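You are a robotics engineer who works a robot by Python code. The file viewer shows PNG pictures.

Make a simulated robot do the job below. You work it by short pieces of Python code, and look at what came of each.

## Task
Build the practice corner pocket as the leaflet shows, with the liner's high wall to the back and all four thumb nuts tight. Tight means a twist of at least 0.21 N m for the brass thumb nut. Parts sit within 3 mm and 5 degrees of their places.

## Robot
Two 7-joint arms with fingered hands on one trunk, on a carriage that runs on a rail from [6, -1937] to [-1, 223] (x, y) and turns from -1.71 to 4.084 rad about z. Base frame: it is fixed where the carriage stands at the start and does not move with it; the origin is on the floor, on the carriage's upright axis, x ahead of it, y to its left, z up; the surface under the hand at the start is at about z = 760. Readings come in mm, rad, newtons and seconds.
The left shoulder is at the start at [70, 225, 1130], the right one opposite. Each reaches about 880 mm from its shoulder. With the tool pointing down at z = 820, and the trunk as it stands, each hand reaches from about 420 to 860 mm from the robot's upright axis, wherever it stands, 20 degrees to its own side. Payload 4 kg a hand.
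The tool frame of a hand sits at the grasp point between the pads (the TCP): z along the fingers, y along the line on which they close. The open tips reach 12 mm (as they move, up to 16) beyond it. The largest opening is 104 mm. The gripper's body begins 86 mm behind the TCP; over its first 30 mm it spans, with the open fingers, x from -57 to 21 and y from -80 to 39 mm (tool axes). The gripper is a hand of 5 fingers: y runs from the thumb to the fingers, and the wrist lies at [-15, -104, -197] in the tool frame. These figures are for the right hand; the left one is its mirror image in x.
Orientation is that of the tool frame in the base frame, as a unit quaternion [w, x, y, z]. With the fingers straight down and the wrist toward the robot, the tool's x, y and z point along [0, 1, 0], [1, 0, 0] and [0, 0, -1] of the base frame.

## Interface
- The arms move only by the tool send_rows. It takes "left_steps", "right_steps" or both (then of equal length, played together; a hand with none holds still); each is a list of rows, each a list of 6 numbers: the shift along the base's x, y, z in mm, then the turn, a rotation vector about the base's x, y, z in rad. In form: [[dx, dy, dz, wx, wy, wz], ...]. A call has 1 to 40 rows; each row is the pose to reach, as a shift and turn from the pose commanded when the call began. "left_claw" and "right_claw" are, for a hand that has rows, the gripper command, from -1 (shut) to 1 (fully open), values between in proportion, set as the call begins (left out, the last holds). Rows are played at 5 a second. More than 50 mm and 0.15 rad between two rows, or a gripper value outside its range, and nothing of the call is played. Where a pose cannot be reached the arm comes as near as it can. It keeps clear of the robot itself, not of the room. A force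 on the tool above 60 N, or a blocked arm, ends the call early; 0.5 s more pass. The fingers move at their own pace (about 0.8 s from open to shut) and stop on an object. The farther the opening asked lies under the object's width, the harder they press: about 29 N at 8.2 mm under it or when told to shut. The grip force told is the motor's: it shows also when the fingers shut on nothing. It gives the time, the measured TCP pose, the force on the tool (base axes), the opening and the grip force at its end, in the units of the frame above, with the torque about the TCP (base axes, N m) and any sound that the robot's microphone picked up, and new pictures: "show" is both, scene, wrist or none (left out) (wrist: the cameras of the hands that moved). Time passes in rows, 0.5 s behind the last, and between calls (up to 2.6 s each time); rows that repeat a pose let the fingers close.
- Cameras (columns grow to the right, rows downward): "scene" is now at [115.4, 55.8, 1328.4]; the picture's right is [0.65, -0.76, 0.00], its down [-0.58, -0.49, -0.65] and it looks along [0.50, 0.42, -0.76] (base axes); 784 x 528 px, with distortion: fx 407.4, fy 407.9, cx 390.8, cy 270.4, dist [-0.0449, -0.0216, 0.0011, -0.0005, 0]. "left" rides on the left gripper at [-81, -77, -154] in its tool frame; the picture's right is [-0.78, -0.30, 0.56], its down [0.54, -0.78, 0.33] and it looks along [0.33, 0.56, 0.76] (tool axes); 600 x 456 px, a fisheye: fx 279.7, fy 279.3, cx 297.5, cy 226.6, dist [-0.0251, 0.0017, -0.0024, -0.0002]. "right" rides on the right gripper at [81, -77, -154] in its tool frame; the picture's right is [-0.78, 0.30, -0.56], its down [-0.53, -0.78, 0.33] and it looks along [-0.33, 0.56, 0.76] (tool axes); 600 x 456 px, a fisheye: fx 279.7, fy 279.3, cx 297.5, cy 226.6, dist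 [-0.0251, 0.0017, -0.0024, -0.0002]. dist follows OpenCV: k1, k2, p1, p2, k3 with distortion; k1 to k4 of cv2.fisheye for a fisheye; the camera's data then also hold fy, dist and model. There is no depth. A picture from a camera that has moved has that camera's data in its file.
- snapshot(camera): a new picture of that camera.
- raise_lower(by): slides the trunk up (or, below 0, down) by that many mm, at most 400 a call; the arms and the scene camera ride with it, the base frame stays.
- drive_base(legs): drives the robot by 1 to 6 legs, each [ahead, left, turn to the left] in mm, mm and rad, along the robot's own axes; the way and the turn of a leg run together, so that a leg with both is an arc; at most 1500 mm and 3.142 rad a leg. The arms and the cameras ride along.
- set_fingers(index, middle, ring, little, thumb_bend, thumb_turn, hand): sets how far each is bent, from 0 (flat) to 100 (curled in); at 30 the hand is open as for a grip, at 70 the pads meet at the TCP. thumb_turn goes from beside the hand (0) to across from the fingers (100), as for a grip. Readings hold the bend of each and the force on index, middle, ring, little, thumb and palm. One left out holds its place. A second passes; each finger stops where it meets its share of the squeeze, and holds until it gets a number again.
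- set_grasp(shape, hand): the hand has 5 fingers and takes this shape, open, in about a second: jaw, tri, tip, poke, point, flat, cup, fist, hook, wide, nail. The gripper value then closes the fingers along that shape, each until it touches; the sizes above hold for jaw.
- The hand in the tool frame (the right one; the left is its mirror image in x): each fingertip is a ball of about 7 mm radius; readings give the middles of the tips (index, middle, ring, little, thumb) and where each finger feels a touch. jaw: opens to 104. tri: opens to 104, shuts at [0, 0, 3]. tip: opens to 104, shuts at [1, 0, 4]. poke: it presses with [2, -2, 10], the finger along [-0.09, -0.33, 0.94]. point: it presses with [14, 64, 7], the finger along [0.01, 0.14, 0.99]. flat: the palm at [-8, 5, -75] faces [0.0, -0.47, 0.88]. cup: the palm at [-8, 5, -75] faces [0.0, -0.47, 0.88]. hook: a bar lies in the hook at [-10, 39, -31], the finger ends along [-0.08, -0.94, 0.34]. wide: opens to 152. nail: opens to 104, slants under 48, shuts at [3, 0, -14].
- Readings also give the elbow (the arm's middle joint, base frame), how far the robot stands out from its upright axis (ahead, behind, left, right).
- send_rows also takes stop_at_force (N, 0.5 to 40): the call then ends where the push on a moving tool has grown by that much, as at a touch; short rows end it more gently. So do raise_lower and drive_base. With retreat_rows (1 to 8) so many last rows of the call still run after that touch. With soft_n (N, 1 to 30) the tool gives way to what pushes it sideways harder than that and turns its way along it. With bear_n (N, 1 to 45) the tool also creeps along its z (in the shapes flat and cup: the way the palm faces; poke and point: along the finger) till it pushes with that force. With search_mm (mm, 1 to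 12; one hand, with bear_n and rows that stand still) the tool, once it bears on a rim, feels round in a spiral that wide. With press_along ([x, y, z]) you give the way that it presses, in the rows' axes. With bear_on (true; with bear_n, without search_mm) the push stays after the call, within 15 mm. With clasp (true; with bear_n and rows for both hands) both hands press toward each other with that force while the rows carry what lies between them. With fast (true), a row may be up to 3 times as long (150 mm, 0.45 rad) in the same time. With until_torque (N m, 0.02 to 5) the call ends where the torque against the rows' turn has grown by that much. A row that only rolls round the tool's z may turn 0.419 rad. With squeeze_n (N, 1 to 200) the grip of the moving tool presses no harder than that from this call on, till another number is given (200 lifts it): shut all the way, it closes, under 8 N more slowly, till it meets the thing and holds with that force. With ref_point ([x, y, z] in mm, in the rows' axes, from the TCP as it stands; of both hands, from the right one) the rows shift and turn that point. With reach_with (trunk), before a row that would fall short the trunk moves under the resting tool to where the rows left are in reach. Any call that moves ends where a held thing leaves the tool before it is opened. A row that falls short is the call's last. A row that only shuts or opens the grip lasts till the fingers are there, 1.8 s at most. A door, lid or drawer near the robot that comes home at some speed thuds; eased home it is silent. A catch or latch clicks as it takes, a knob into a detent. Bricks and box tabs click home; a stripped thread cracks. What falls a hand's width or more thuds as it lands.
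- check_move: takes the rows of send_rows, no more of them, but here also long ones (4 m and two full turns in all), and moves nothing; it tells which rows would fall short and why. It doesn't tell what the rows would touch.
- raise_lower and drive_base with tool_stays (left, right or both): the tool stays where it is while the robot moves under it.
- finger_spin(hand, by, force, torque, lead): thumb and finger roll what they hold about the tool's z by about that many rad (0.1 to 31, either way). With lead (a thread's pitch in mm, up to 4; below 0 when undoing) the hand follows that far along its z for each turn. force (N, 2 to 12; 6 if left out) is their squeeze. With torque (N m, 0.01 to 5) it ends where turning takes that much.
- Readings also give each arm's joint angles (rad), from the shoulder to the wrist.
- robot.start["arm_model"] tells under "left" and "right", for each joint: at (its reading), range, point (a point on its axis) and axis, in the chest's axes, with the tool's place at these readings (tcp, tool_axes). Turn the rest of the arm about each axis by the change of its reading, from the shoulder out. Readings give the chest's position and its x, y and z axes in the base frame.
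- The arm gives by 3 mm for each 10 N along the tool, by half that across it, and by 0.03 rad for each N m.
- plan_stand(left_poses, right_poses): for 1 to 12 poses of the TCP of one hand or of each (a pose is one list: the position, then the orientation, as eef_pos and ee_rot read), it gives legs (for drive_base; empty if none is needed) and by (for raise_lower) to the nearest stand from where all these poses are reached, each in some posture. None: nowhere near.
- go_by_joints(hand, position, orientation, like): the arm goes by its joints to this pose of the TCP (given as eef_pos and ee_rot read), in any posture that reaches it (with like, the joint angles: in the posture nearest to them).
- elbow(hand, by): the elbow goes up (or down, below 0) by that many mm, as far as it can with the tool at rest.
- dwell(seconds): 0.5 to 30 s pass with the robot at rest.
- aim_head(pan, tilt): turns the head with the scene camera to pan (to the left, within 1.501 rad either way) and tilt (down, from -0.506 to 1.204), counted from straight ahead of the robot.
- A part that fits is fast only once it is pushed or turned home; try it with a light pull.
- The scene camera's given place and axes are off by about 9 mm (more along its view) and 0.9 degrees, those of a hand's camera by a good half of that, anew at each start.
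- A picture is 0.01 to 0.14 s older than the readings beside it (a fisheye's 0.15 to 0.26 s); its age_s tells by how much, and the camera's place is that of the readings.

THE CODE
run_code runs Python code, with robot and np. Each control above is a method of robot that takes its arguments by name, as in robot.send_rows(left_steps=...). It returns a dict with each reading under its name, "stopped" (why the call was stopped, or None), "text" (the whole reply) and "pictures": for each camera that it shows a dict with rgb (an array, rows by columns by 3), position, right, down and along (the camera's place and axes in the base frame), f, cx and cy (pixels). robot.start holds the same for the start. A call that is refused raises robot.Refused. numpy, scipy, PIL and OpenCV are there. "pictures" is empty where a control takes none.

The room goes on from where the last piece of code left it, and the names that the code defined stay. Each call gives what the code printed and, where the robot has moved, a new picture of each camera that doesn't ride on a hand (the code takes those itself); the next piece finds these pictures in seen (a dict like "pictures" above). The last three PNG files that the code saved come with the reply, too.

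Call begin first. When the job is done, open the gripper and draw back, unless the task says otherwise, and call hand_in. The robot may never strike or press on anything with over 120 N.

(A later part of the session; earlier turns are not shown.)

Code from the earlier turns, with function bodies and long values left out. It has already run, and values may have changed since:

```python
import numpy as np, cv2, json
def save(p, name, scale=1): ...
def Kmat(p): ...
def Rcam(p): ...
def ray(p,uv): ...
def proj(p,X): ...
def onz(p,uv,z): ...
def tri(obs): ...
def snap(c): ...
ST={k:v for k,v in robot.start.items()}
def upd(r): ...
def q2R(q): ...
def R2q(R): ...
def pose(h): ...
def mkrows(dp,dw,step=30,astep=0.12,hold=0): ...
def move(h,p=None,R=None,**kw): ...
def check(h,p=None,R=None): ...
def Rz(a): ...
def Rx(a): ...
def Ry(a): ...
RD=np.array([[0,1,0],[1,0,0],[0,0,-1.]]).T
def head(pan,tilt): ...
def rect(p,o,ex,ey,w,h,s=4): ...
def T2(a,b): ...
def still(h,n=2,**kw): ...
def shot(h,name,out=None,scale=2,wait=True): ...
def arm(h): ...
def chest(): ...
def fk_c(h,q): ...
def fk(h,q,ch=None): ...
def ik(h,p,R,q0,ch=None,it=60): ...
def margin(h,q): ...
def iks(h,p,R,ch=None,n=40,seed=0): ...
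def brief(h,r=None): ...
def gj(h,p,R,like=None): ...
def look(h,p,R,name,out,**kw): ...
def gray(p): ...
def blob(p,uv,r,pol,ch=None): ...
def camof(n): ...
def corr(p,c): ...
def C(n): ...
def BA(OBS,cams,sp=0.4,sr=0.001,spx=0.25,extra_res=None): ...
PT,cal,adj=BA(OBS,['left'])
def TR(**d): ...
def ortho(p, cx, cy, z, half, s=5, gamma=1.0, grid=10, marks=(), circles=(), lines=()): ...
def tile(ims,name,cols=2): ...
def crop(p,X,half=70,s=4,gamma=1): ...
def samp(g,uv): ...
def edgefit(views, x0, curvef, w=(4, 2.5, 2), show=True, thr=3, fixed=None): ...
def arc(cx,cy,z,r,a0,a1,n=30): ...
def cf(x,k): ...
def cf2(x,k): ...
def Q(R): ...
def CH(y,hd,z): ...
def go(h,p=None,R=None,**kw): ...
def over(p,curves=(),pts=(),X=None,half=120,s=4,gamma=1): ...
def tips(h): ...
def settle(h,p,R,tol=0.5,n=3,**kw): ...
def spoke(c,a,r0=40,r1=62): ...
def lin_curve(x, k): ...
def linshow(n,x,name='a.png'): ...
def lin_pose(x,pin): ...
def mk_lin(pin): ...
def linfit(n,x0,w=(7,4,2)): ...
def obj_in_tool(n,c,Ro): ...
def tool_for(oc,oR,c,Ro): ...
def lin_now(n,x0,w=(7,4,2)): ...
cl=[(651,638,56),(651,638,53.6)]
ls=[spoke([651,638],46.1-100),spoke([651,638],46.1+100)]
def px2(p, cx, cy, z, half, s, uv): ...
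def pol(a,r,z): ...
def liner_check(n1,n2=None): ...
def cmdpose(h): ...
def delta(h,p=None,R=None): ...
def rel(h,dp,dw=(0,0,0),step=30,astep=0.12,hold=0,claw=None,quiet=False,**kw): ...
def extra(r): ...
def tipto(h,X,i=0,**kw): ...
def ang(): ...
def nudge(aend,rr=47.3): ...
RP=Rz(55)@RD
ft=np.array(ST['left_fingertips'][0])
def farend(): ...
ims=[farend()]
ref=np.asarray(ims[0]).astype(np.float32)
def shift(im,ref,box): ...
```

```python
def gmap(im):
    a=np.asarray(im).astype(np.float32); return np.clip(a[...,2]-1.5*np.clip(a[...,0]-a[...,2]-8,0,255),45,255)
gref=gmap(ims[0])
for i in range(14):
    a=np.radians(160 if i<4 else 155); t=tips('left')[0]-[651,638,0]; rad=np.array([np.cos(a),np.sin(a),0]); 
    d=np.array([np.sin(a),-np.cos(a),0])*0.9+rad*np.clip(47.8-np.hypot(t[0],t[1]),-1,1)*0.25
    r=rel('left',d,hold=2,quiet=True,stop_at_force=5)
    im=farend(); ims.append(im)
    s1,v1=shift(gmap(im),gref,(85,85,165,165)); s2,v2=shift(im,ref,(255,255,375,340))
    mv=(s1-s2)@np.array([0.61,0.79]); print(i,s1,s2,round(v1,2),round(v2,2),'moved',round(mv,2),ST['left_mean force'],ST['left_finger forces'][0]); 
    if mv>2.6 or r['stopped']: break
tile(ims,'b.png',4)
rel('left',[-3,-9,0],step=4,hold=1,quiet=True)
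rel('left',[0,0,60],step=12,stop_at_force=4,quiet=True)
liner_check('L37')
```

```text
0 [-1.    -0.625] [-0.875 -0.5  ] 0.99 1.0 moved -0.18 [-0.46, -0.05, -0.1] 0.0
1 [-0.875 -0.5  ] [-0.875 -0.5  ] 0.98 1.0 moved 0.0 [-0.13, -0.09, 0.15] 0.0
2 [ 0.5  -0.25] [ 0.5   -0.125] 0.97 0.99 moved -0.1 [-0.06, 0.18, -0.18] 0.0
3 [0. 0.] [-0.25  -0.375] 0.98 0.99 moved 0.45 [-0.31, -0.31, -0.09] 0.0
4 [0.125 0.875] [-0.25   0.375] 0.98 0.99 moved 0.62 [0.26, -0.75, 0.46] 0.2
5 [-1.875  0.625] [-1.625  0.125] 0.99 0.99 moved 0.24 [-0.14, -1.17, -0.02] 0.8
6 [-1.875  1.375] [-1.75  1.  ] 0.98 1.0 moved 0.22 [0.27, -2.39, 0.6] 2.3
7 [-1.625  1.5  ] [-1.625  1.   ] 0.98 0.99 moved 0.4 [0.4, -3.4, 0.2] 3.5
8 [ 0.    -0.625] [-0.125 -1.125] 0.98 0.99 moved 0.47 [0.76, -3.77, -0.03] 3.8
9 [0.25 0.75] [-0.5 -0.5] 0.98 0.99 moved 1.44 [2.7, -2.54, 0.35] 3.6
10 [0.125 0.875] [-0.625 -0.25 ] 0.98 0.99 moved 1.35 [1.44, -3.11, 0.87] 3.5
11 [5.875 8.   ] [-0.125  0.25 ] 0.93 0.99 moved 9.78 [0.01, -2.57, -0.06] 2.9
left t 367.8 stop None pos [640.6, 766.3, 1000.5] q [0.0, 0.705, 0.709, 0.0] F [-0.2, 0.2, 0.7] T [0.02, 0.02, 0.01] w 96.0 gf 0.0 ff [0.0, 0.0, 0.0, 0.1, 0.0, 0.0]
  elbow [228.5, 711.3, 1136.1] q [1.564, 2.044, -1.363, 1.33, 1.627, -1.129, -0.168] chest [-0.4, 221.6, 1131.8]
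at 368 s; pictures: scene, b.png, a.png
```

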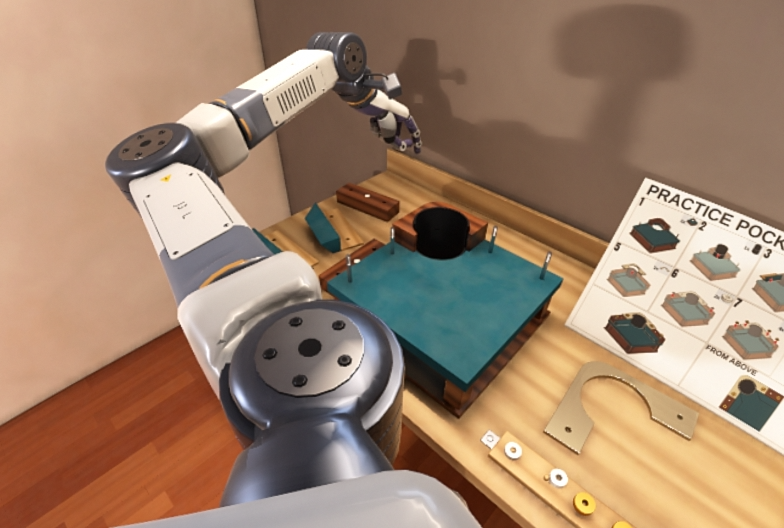

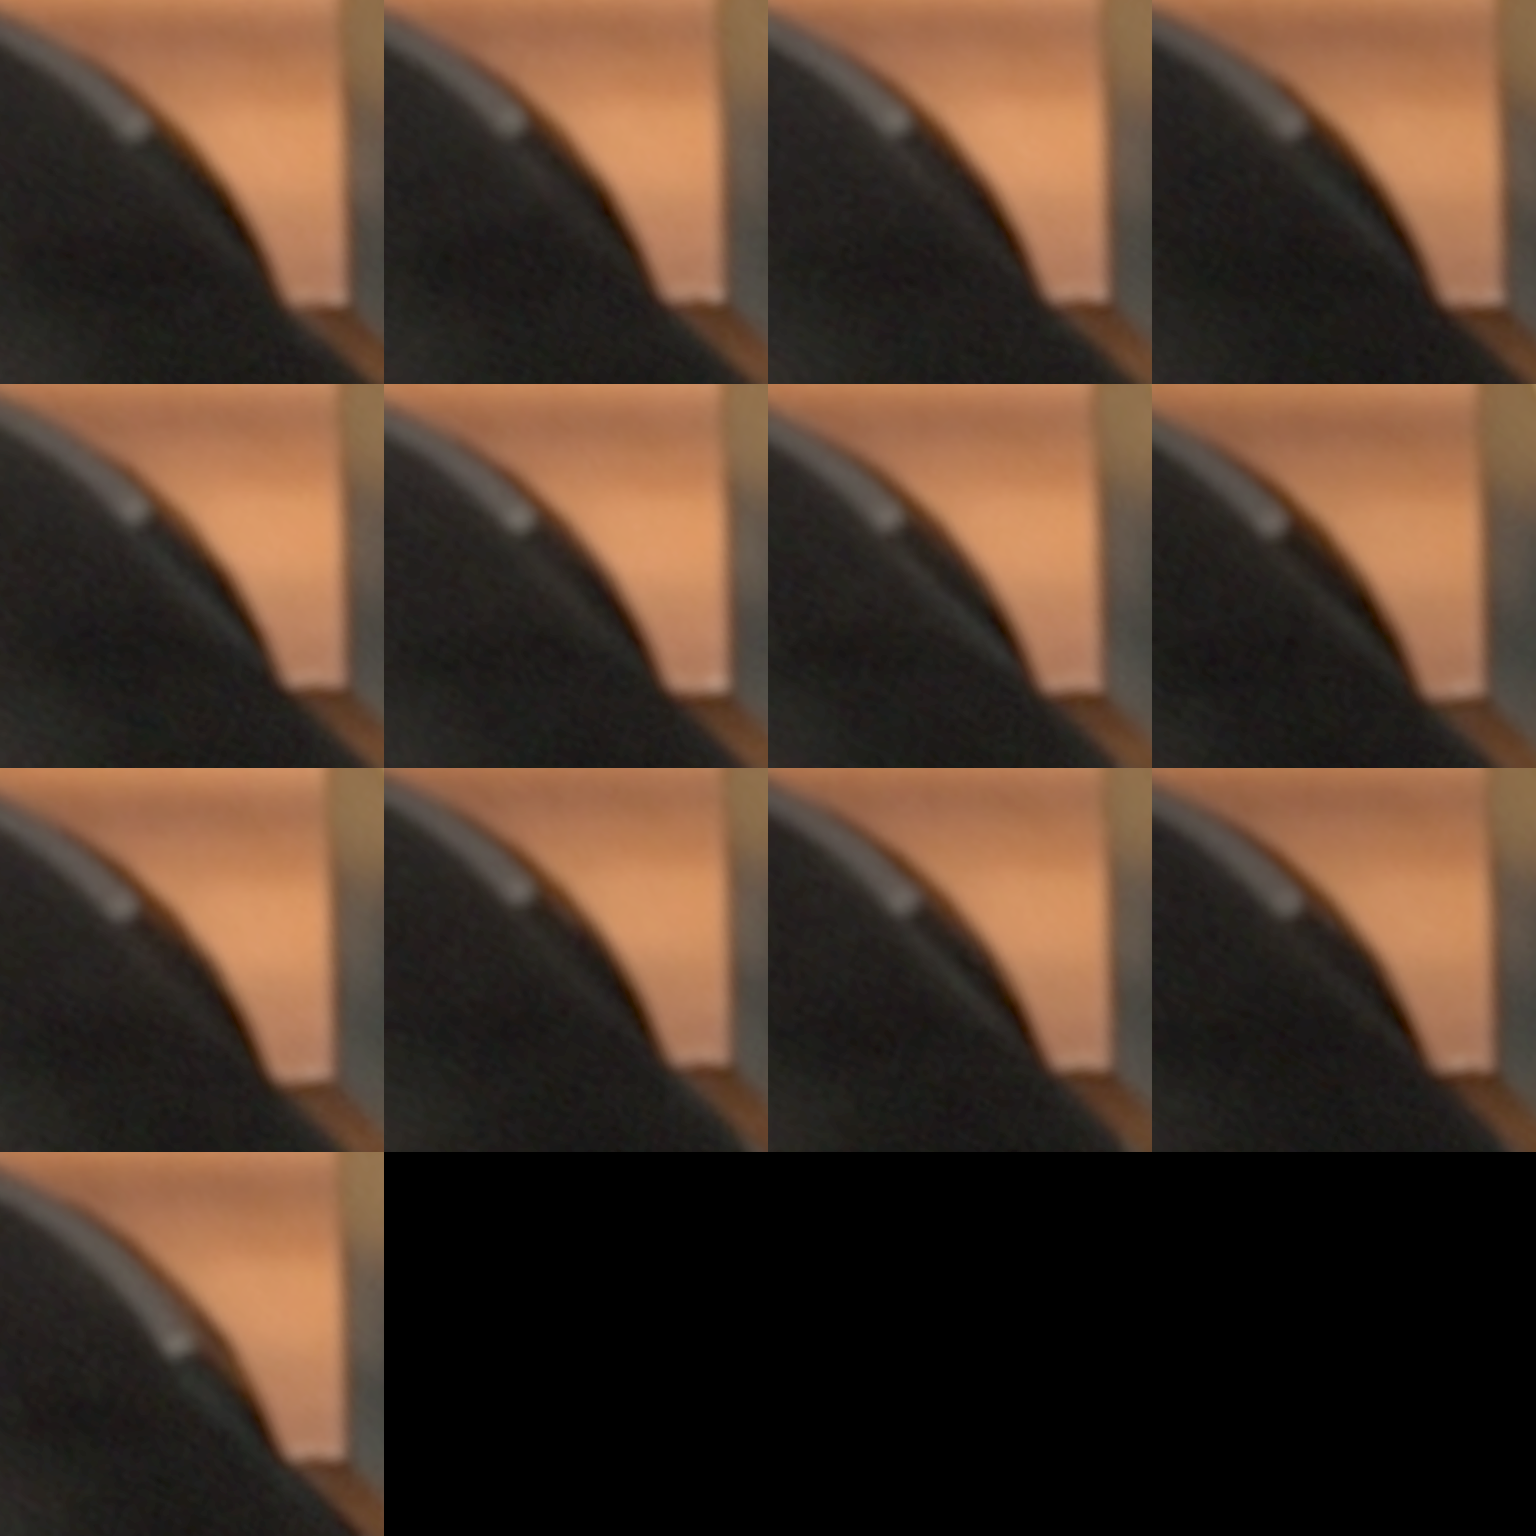

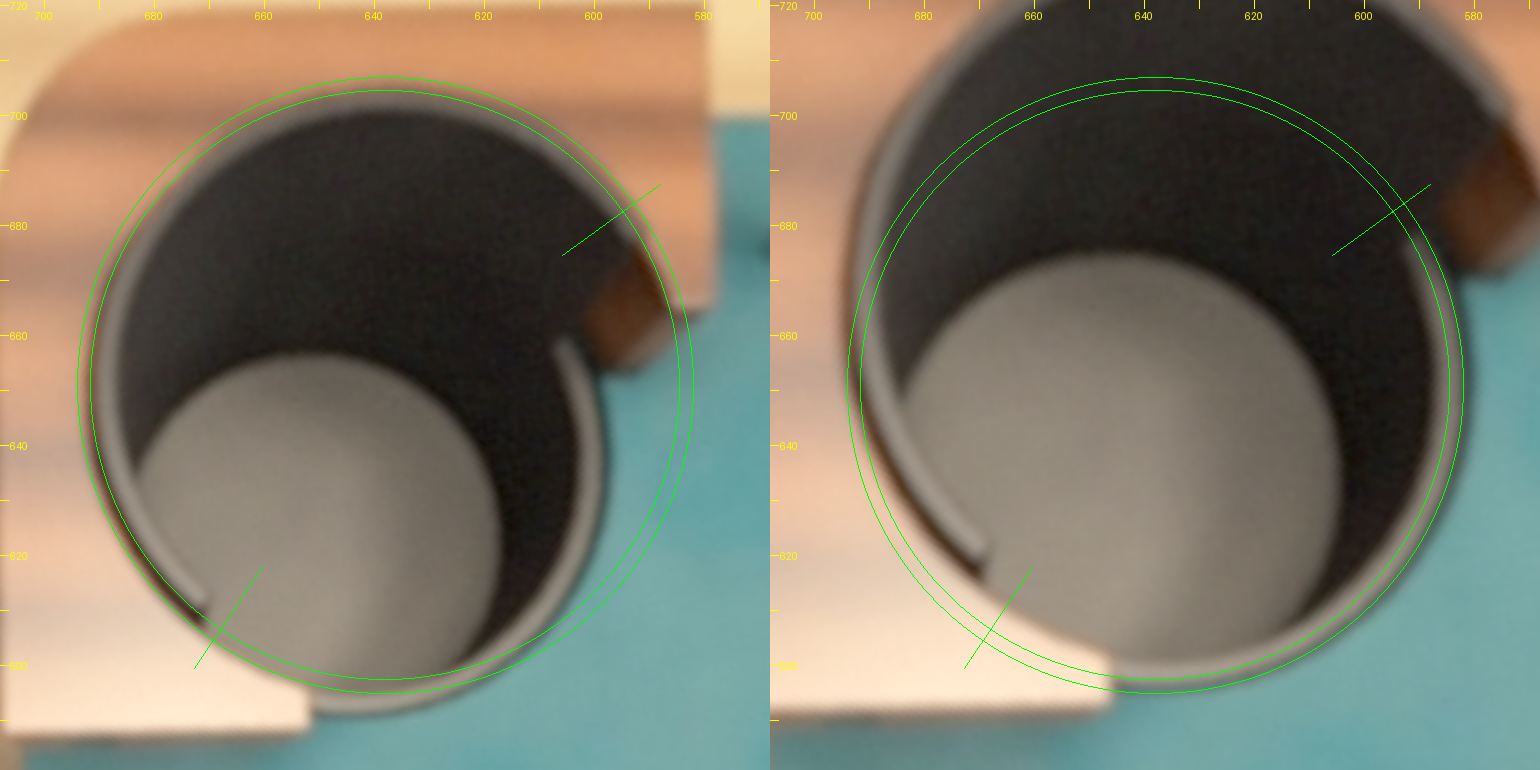

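```python
upd(robot.set_grasp(shape='tip',hand='left')); still('left',3,left_claw=-0.12,squeeze_n=200)
RP=Rz(39.5-90)@RD; TP=pol(39.5,8,904.5)
go('left',TP+[0,0,35],RP,hold=2)
move('left',TP+[0,0,15],RP,hold=2,quiet=True)
r=move('left',TP,RP,step=4,hold=2,stop_at_force=2.5); print(tips('left')[[0,4]])
if not r['stopped']:
    for c in [0.08,0.18,0.26,0.34]:
        still('left',3,left_claw=c); brief('left'); print(c,tips('left')[[0,4]])
        ff=ST['left_finger forces']
        if min(ff[0],ff[4])>2.0 or max(ff)>8: break
shot('left','L38')
tile([ortho(C('L38'),651,638,z,70,5.5,0.6,circles=cl,lines=ls) for z in (907,856)],'a.png')
```

```text
left t 373.3 stop None pos [657.3, 642.1, 938.6] q [-0.001, 0.941, 0.338, -0.001] F [-1.0, 1.1, 0.6] T [0.03, 0.01, 0.0] w 44.3 gf 0.0 ff [0.0, 0.1, 0.0, 0.0, 0.0, 0.0]
  elbow [282.5, 696.0, 1113.7] q [1.684, 1.878, -1.595, 1.278, 2.042, -1.262, -0.988] chest [-0.3, 221.7, 1123.3]
left t 375.5 stop None pos [656.2, 644.0, 904.7] q [0.0, 0.941, 0.339, -0.001] F [-0.6, -0.5, 0.2] T [0.02, 0.01, -0.03] w 44.3 gf 0.0 ff [0.0, 0.1, 0.1, 0.1, 0.0, 0.1]
[[675.683 620.927 900.479]
 [636.451 668.157 901.621]]
left t 376.7 stop None pos [656.2, 644.0, 904.8] q [0.0, 0.941, 0.339, -0.001] F [0.3, -0.7, -0.1] T [-0.03, -0.03, -0.02] w 55.5 gf 0.1 ff [0.0, 0.1, 0.0, 0.0, 0.0, 0.0]
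0.08 [[678.412 617.474 900.476]
 [633.762 672.033 902.023]]
left t 377.7 stop None pos [656.3, 643.9, 904.8] q [0.0, 0.941, 0.339, -0.001] F [0.0, -1.3, -0.8] T [-0.02, -0.04, -0.02] w 60.5 gf 0.0 ff [0.1, 0.1, 0.1, 0.1, 0.3, 0.1]
0.18 [[680.322 614.718 900.575]
 [631.623 673.066 901.227]]
left t 379.1 stop None pos [656.5, 643.9, 904.9] q [0.0, 0.941, 0.339, -0.001] F [0.1, 0.2, 0.4] T [-0.01, -0.02, -0.04] w 61.4 gf 0.0 ff [3.8, 0.0, 0.0, 0.0, 4.3, 0.1]
  >> left_touch: [[-0.9, 48.2, -5.7], -, -, -, [0.3, -49.9, -5.9]]
0.26 [[680.522 614.718 900.675]
 [631.823 673.066 901.327]]
at 380 s; pictures: scene, a.png
```

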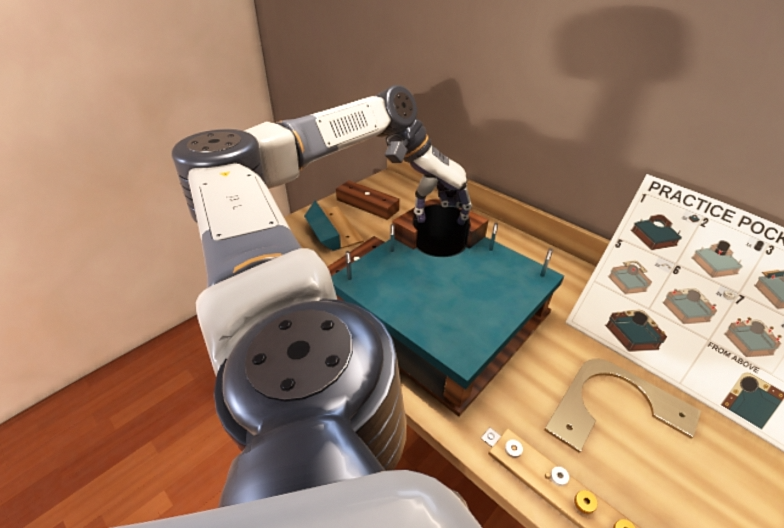

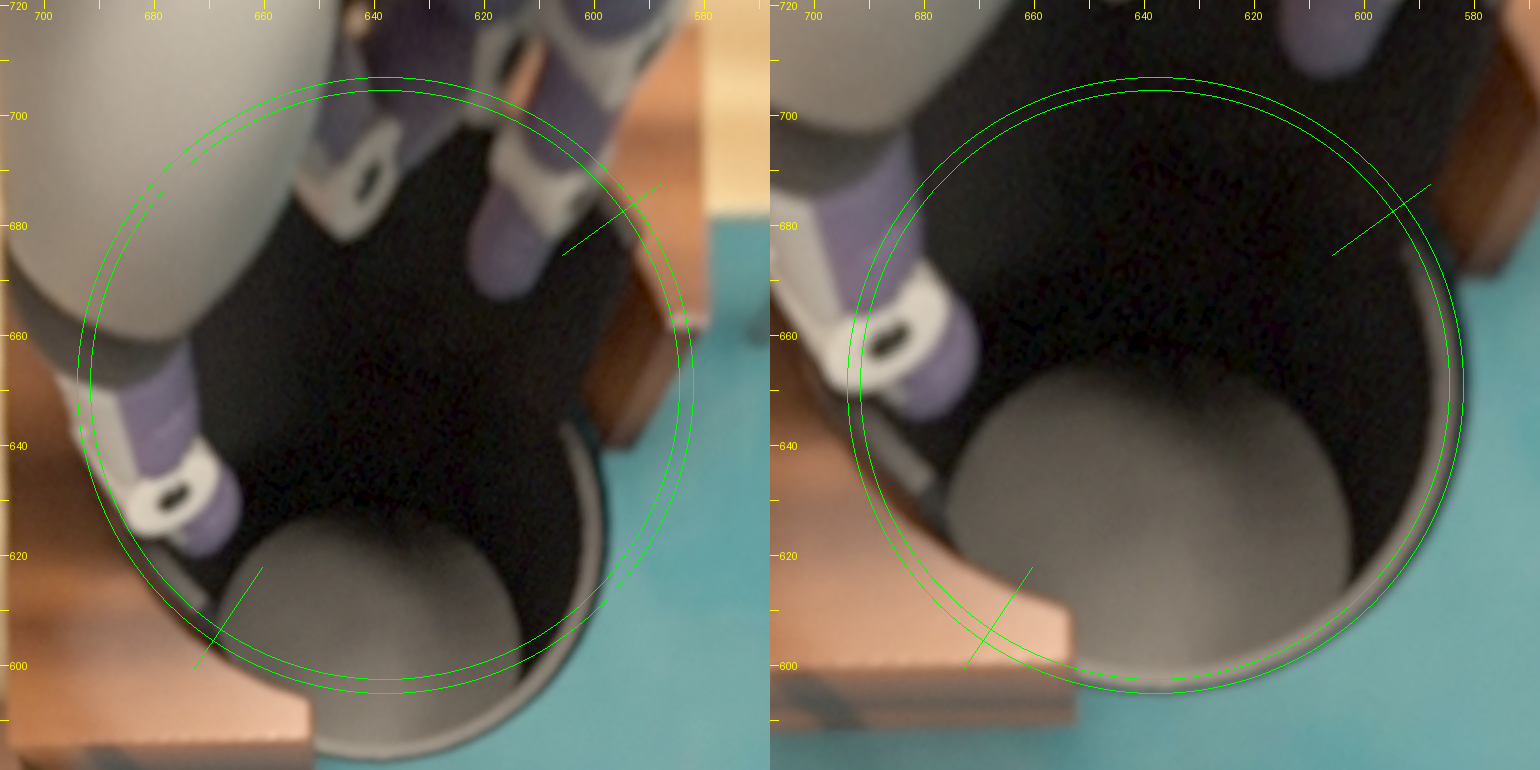

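```python
p0,R0=cmdpose('left'); cen=np.array([651,638,p0[2]]); 
move('left',cen+Rz(6.8)@(p0-cen),Rz(6.8)@R0,astep=0.02,hold=3)
shot('left','L39')
tile([ortho(C('L39'),651,638,z,70,5.5,0.6,circles=cl,lines=ls) for z in (909,858)],'b.png')
still('left',4,left_claw=0.0); brief('left')
rel('left',[0,0,50],step=10,stop_at_force=4,quiet=True)
liner_check('L40')
```

```text
left t 382.2 stop None pos [656.3, 643.6, 904.3] q [0.002, 0.92, 0.393, 0.004] F [0.8, -2.0, -0.1] T [0.03, 0.0, 0.02] w 64.0 gf 0.1 ff [1.6, 0.0, 0.1, 0.1, 3.2, 0.0]
  >> left_touch: [[-0.8, 47.9, -5.2], -, -, -, [0.8, -49.8, -6.0]]
left t 383.7 stop stopped in row 2 (left hand): the held thing left the tool; the commanded pose is now the measured one pos [655.5, 643.2, 903.3] q [0.002, 0.919, 0.394, 0.004] F [-0.2, -0.4, 0.2] T [0.03, 0.01, -0.01] w 44.4 gf 0.1 ff [0.1, 0.0, 0.0, 0.0, 0.1, 0.0]
  >> stopped in row 2 (left hand): the held thing left the tool; the commanded pose is now the measured one
left t 388.4 stop None pos [640.5, 766.0, 1002.2] q [0.0, 0.707, 0.707, 0.001] F [0.2, 1.0, 0.1] T [0.0, 0.0, 0.02] w 50.7 gf 0.0 ff [0.0, 0.1, 0.1, 0.0, 0.0, 0.1]
  elbow [227.0, 711.7, 1138.7] q [1.491, 2.047, -1.319, 1.326, 1.667, -1.114, -0.171] chest [-0.9, 221.4, 1124.4]
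at 389 s; pictures: scene, b.png, a.png
```

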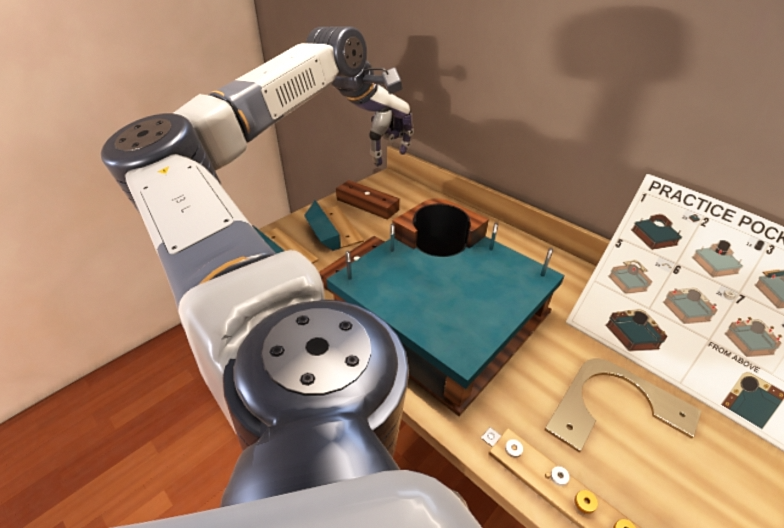

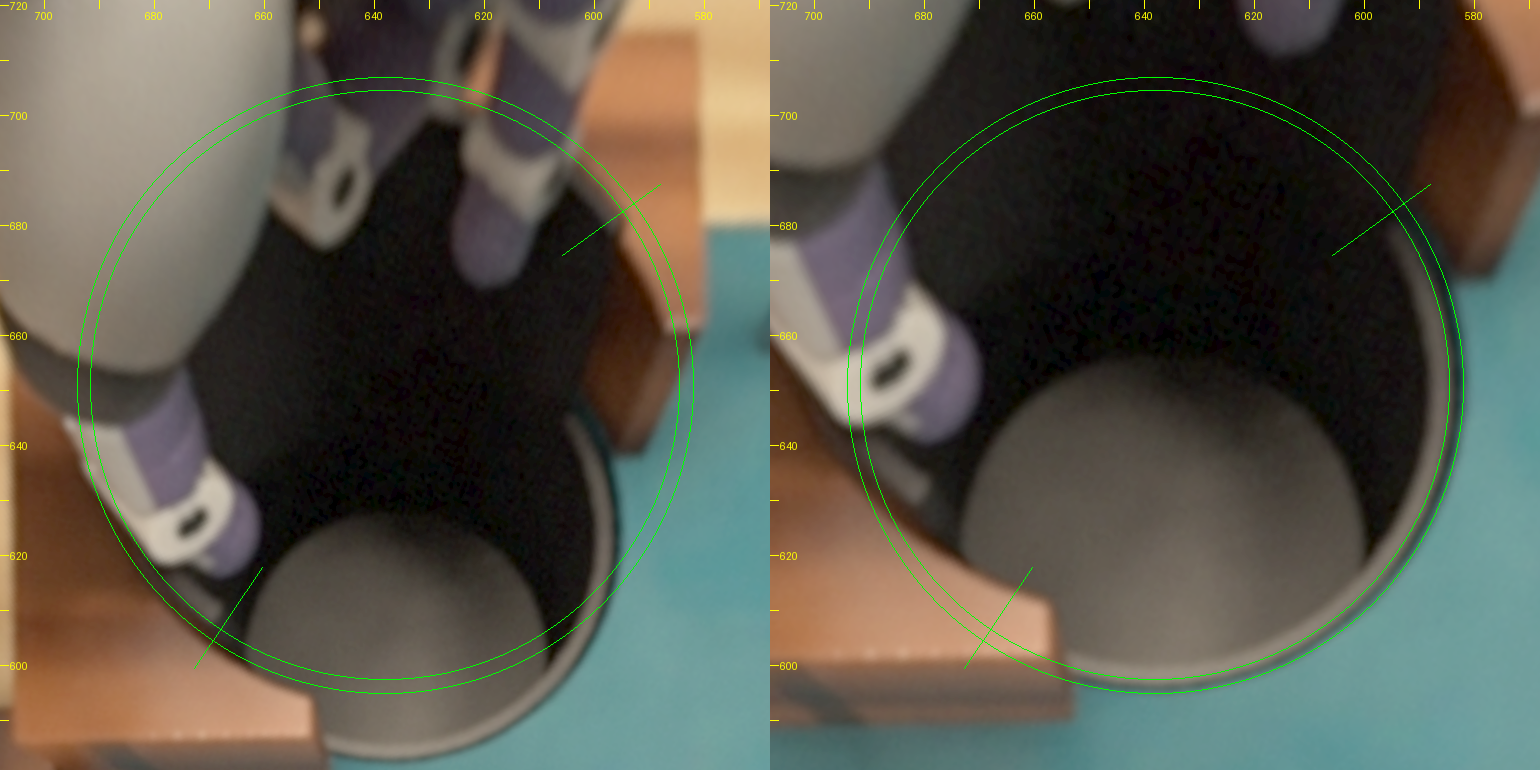

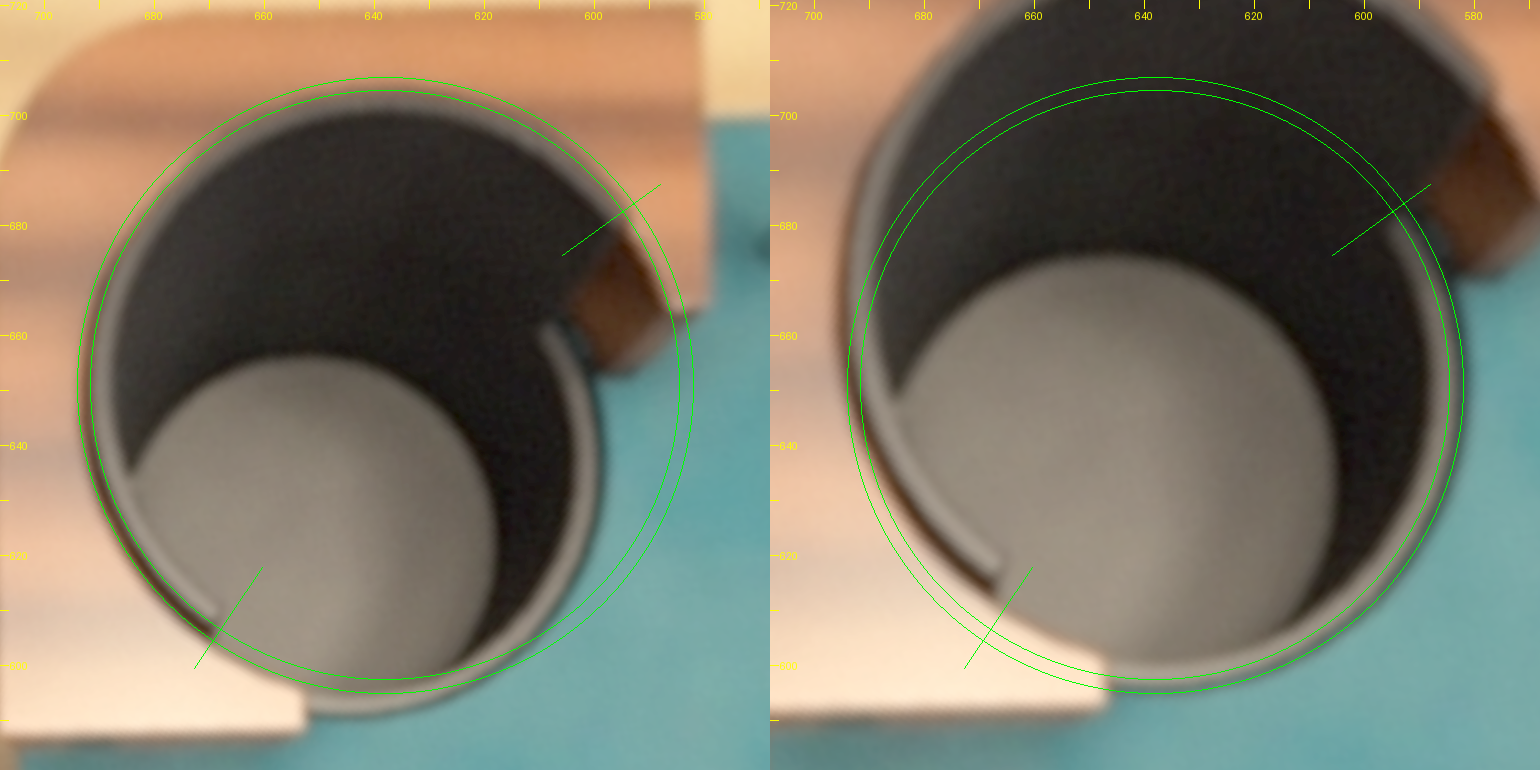

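```python
def twist(a0,da,cen=(650.7,637.0)):
    still('left',3,left_claw=-0.12)
    RP=Rz(a0-90)@RD; TP=np.array([cen[0]+8*np.cos(np.radians(a0)),cen[1]+8*np.sin(np.radians(a0)),905])
    go('left',TP+[0,0,35],RP,hold=2,quiet=True)
    move('left',TP+[0,0,15],RP,hold=2,quiet=True)
    r=move('left',TP,RP,step=4,hold=2,stop_at_force=2.5)
    if r['stopped']: return
    for c in [0.1,0.19,0.27,0.34]:
        still('left',3,left_claw=c); ff=ST['left_finger forces']; print(c,ff,ST['left_mean force'])
        if min(ff[0],ff[4])>2.5 or max(ff)>8: break
    p0,R0=cmdpose('left'); cc=np.array([cen[0],cen[1],p0[2]])
    move('left',cc+Rz(da)@(p0-cc),Rz(da)@R0,astep=0.02,hold=3); print(ST['left_mean force'])
    still('left',4,left_claw=0.0)
    rel('left',[0,0,50],step=10,stop_at_force=4,quiet=True)
twist(43.6,3.8); liner_check('L41')
```

```text
elbow [273.8, 702.5, 1118.0] q [1.637, 1.904, -1.566, 1.321, 2.035, -1.199, -0.918] chest [-1.3, 221.7, 1124.4]
left t 394.0 stop None pos [655.0, 642.2, 904.0] q [0.001, 0.929, 0.371, -0.002] F [0.2, 0.0, 0.4] T [0.0, -0.03, 0.02] w 45.2 gf 0.1 ff [0.0, 0.0, 0.1, 0.0, 0.1, 0.0]
0.1 [0.1, 0.0, 0.0, 0.1, 0.0, 0.1] [-0.18, -0.12, 0.14]
0.19 [0.8, 0.1, 0.1, 0.1, 1.1, 0.0] [0.21, -0.25, 0.3]
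0.27 [3.2, 0.0, 0.1, 0.1, 3.3, 0.1] [0.59, -0.15, 0.87]
left t 399.7 stop None pos [656.2, 642.0, 904.6] q [0.001, 0.916, 0.401, -0.001] F [2.3, 0.6, 1.1] T [0.05, 0.09, -0.08] w 65.5 gf 0.0 ff [8.4, 0.0, 0.0, 0.1, 10.1, 0.0]
  >> left_touch: [[-0.6, 47.7, -4.9], -, -, -, [0.1, -50.0, -5.2]]
[0.99, -0.58, 1.06]
left t 405.4 stop None pos [639.4, 765.1, 1000.2] q [0.0, 0.705, 0.709, -0.003] F [0.5, -0.4, -0.1] T [0.0, 0.01, -0.02] w 51.4 gf 0.1 ff [0.0, 0.0, 0.0, 0.1, 0.0, 0.0]
  elbow [227.6, 712.9, 1140.4] q [1.52, 2.044, -1.339, 1.326, 1.653, -1.122, -0.164] chest [0.1, 221.7, 1128.5]
at 406 s; pictures: scene, a.png
```

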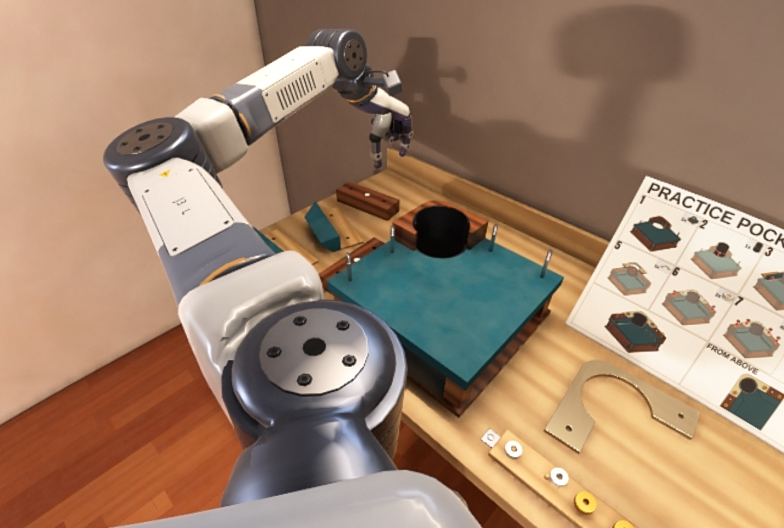

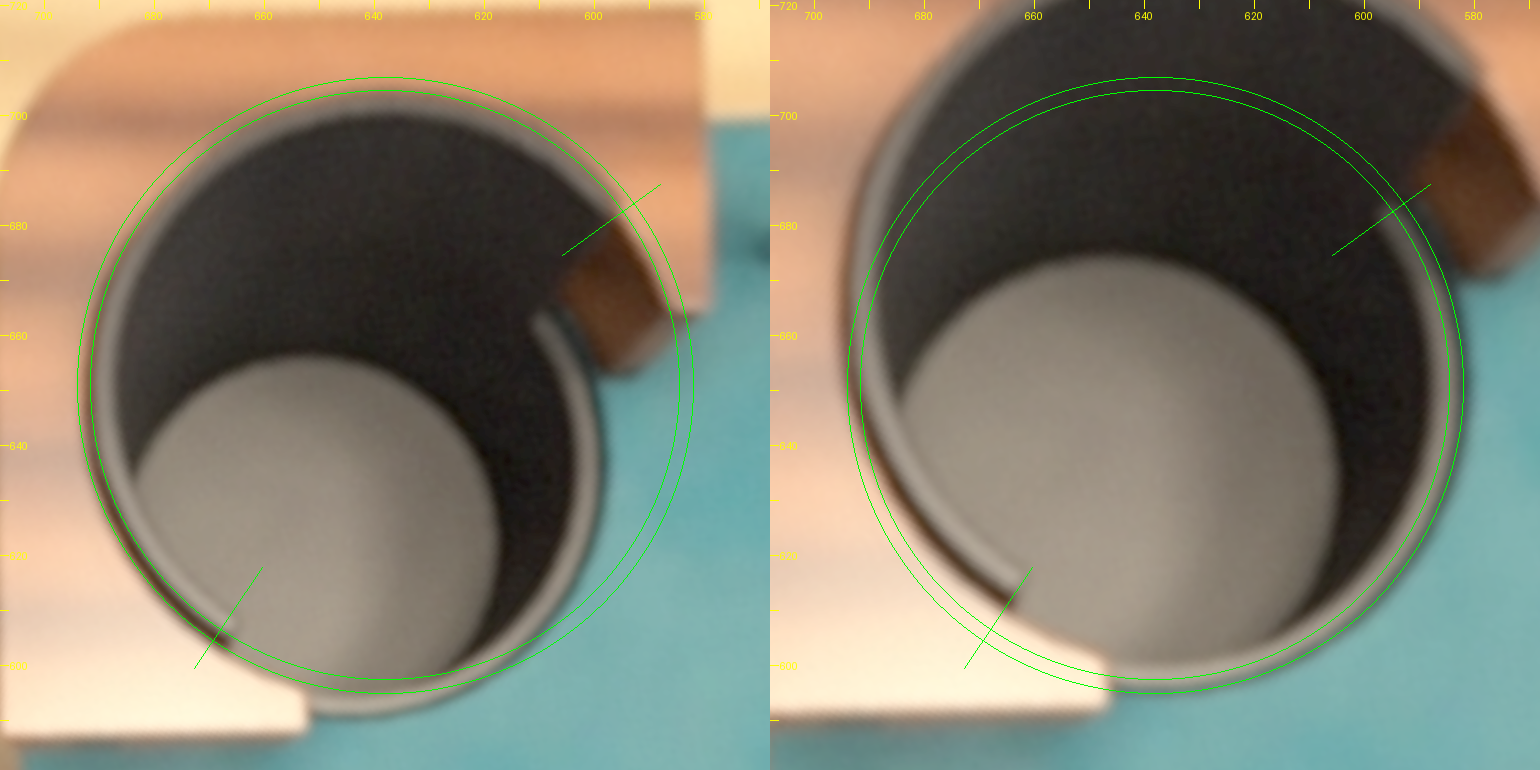

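```python
go('left',[600,720,1060],Rz(0)@RD)
upd(robot.set_grasp(shape='tri',hand='left'))
r=upd(robot.drive_base(legs=[[0,0,0.4]])); print(ST['robot x, y, heading']); brief('left'); arm('left')
head(1.05,0.7)
go('left',[460,1020,900],Rz(20)@RD,hold=2); shot('left','L42','a.png')
go('left',[560,960,900],Rz(25)@Rx(15)@RD,hold=2); shot('left','L43','b.png');
```

```text
left t 407.3 stop None pos [599.0, 721.3, 1060.5] q [0.0, 0.705, 0.709, 0.001] F [0.0, 0.2, 1.4] T [0.01, -0.01, 0.01] w 51.4 gf 0.0 ff [0.0, 0.1, 0.0, 0.0, 0.1, 0.0]
  elbow [193.5, 712.3, 1153.4] q [1.47, 2.15, -1.155, 1.566, 1.627, -1.255, 0.0] chest [0.3, 222.0, 1128.5]
[0.7, 221.0, -0.16]
left t 410.1 stop None pos [356.0, 915.8, 1060.0] q [0.0, 0.55, 0.835, 0.0] F [0.1, -1.0, 0.4] T [0.04, 0.01, -0.02] w 96.1 gf 0.1 ff [0.0, 0.0, 0.0, 0.0, 0.0, 0.0]
  elbow [-15.8, 750.9, 1152.8] q [1.47, 2.15, -1.155, 1.564, 1.627, -1.255, 0.0] chest [0.1, 221.4, 1128.5]
left t 414.4 stop None pos [460.6, 1019.3, 898.5] q [-0.001, 0.573, 0.819, 0.001] F [0.5, -0.9, 0.4] T [-0.02, 0.0, -0.01] w 96.1 gf 0.0 ff [0.0, 0.1, 0.0, 0.0, 0.0, 0.0]
  elbow [132.5, 770.1, 1126.3] q [1.539, 1.709, -1.679, 0.833, 1.955, -0.88, -0.492] chest [0.4, 222.0, 1128.5]
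left t 417.9 stop None pos [558.5, 961.8, 900.8] q [-0.108, 0.532, 0.837, 0.07] F [-1.1, -0.3, -0.5] T [-0.01, 0.01, 0.01] w 96.1 gf 0.1 ff [0.0, 0.0, 0.1, 0.0, 0.1, 0.0]
  elbow [187.3, 765.6, 1122.5] q [1.438, 1.553, -1.543, 1.072, 1.257, -0.867, 0.176] chest [0.4, 221.7, 1128.5]
at 419 s; pictures: scene, a.png, b.png
```

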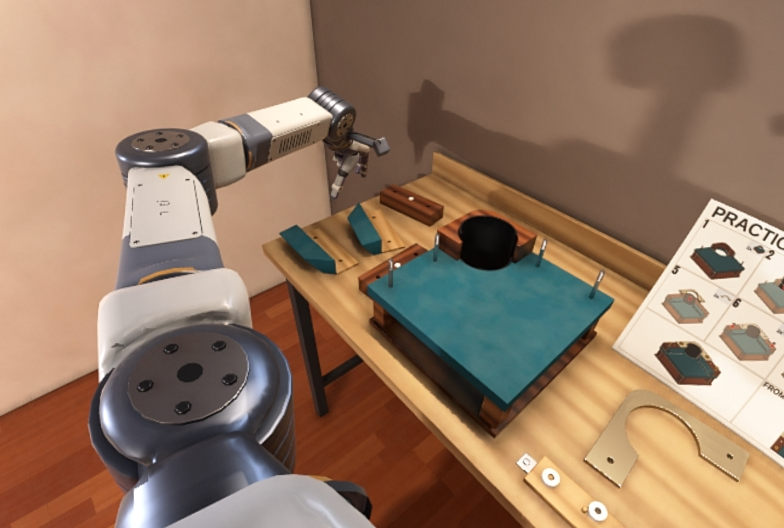

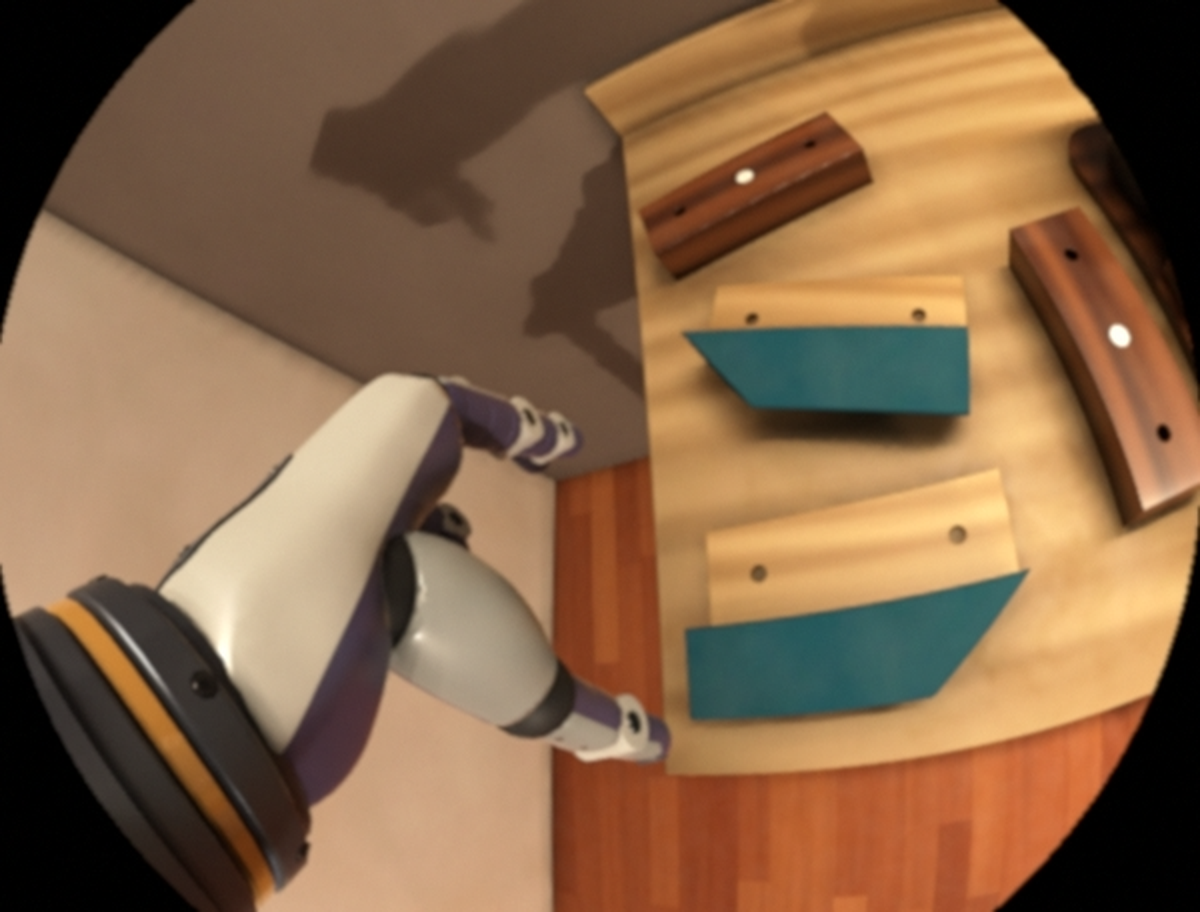

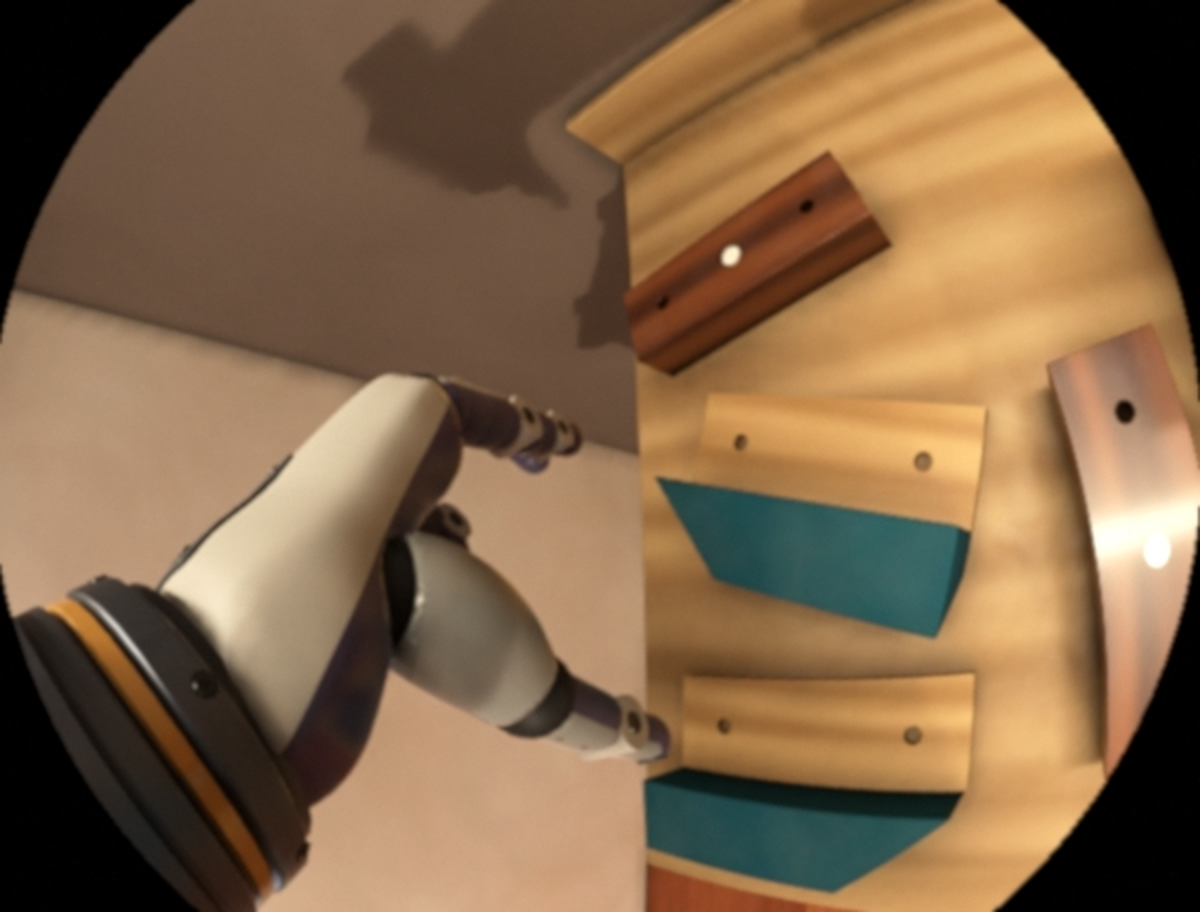

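```python
def loc(X,a,b):
    # frame: origin at the middle of the holes, u from hole b to hole a, v toward the flange's back
    o=(PT[a]+PT[b])/2; u=PT[a]-PT[b]; u[2]=0; u/=np.linalg.norm(u); v=np.array([u[1],-u[0],0]); return np.array([(X-o)@u,(X-o)@v,X[2]]).round(1)
for nm,d in dict(
  tip=dict(L42=(682,333),L43=(656,478),L9=(581,364),L2=(783,356),L3=(723,577),L4=(592,586),L5=(503,797)),
  bevel_nose=dict(L42=(752,407),L43=(713,578),L9=(630,438),L2=(829,426),L3=(738,671),L4=(625,645)),
  end_nose=dict(L42=(970,415),L43=(936,638),L9=(797,482),L2=(980,460),L3=(873,781),L4=(746,677),L5=(674,897)),
  end_back=dict(L42=(968,326),L43=(955,525),L9=(815,408),L2=(991,396),L3=(920,719),L4=(759,625)),
  fl1=dict(L42=(718,286),L43=(709,394),L9=(616,292),L2=(810,320),L3=(784,519)),
  fl2=dict(L42=(962,275),L43=(987,407),L9=(835,321),L2=(997,350),L3=(970,646))).items():
    X,e=TR(**d); print('B',nm,X,loc(X,'cB1','cB2'),np.abs(e).max())
for nm,d in dict(
  tip=dict(L42=(1029,569),L43=(948,821),L9=(821,606),L2=(999,574),L4=(765,769)),
  bevel_nose=dict(L42=(934,696),L43=(836,892),L9=(745,664),L2=(921,650),L4=(704,819)),
  end_nose=dict(L42=(691,719),L9=(603,650),L2=(756,642),L4=(585,808),L3=(604,839)),
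  end_back=dict(L42=(685,631),L9=(594,598),L2=(762,577),L4=(583,767),L3=(622,795))).items():
    X,e=TR(**d); print('A',nm,X,loc(X,'cA1','cA2'),np.abs(e).max())
sc=shot('scene','S6')
tile([ortho(C('L42'),460,945,766.7,100,3.8,marks=[PT['cA1'],PT['cA2']]),ortho(C('L43'),605,930,766.7,100,3.8,marks=[PT['cB1'],PT['cB2']]),crop(sc,[520,930,780],80,4.7),crop(C('L7'),[600,900,780],50,7.6)],'a.png')
```

```text
B tip [ 623.2 1016.8  798.4] [ 83.7 -29.7 798.4] 1.0
B bevel_nose [564.1 984.8 792.7] [ 34.6 -75.6 792.7] 1.6
B end_nose [526.  871.1 793.7] [-85.3 -75.6 793.7] 0.5
B end_back [570.3 856.4 797.2] [-85.2 -28.9 797.2] 1.9
B fl1 [678.8 999.5 764. ] [ 85.   28.5 764. ] 0.7
B fl2 [624.4 838.5 765.6] [-85.   28.1 765.6] 1.2
A tip [446.6 860.2 796.2] [-85.4 -29.6 796.2] 2.2
A bevel_nose [401.2 913.4 793.3] [-33.4 -76.4 793.3] 1.3
A end_nose [ 404.4 1030.1  796.7] [ 83.4 -76.1 796.7] 0.7
A end_back [ 448.9 1027.9  802.8] [ 82.3 -31.5 802.8] 0.9
at 421 s; pictures: a.png
```

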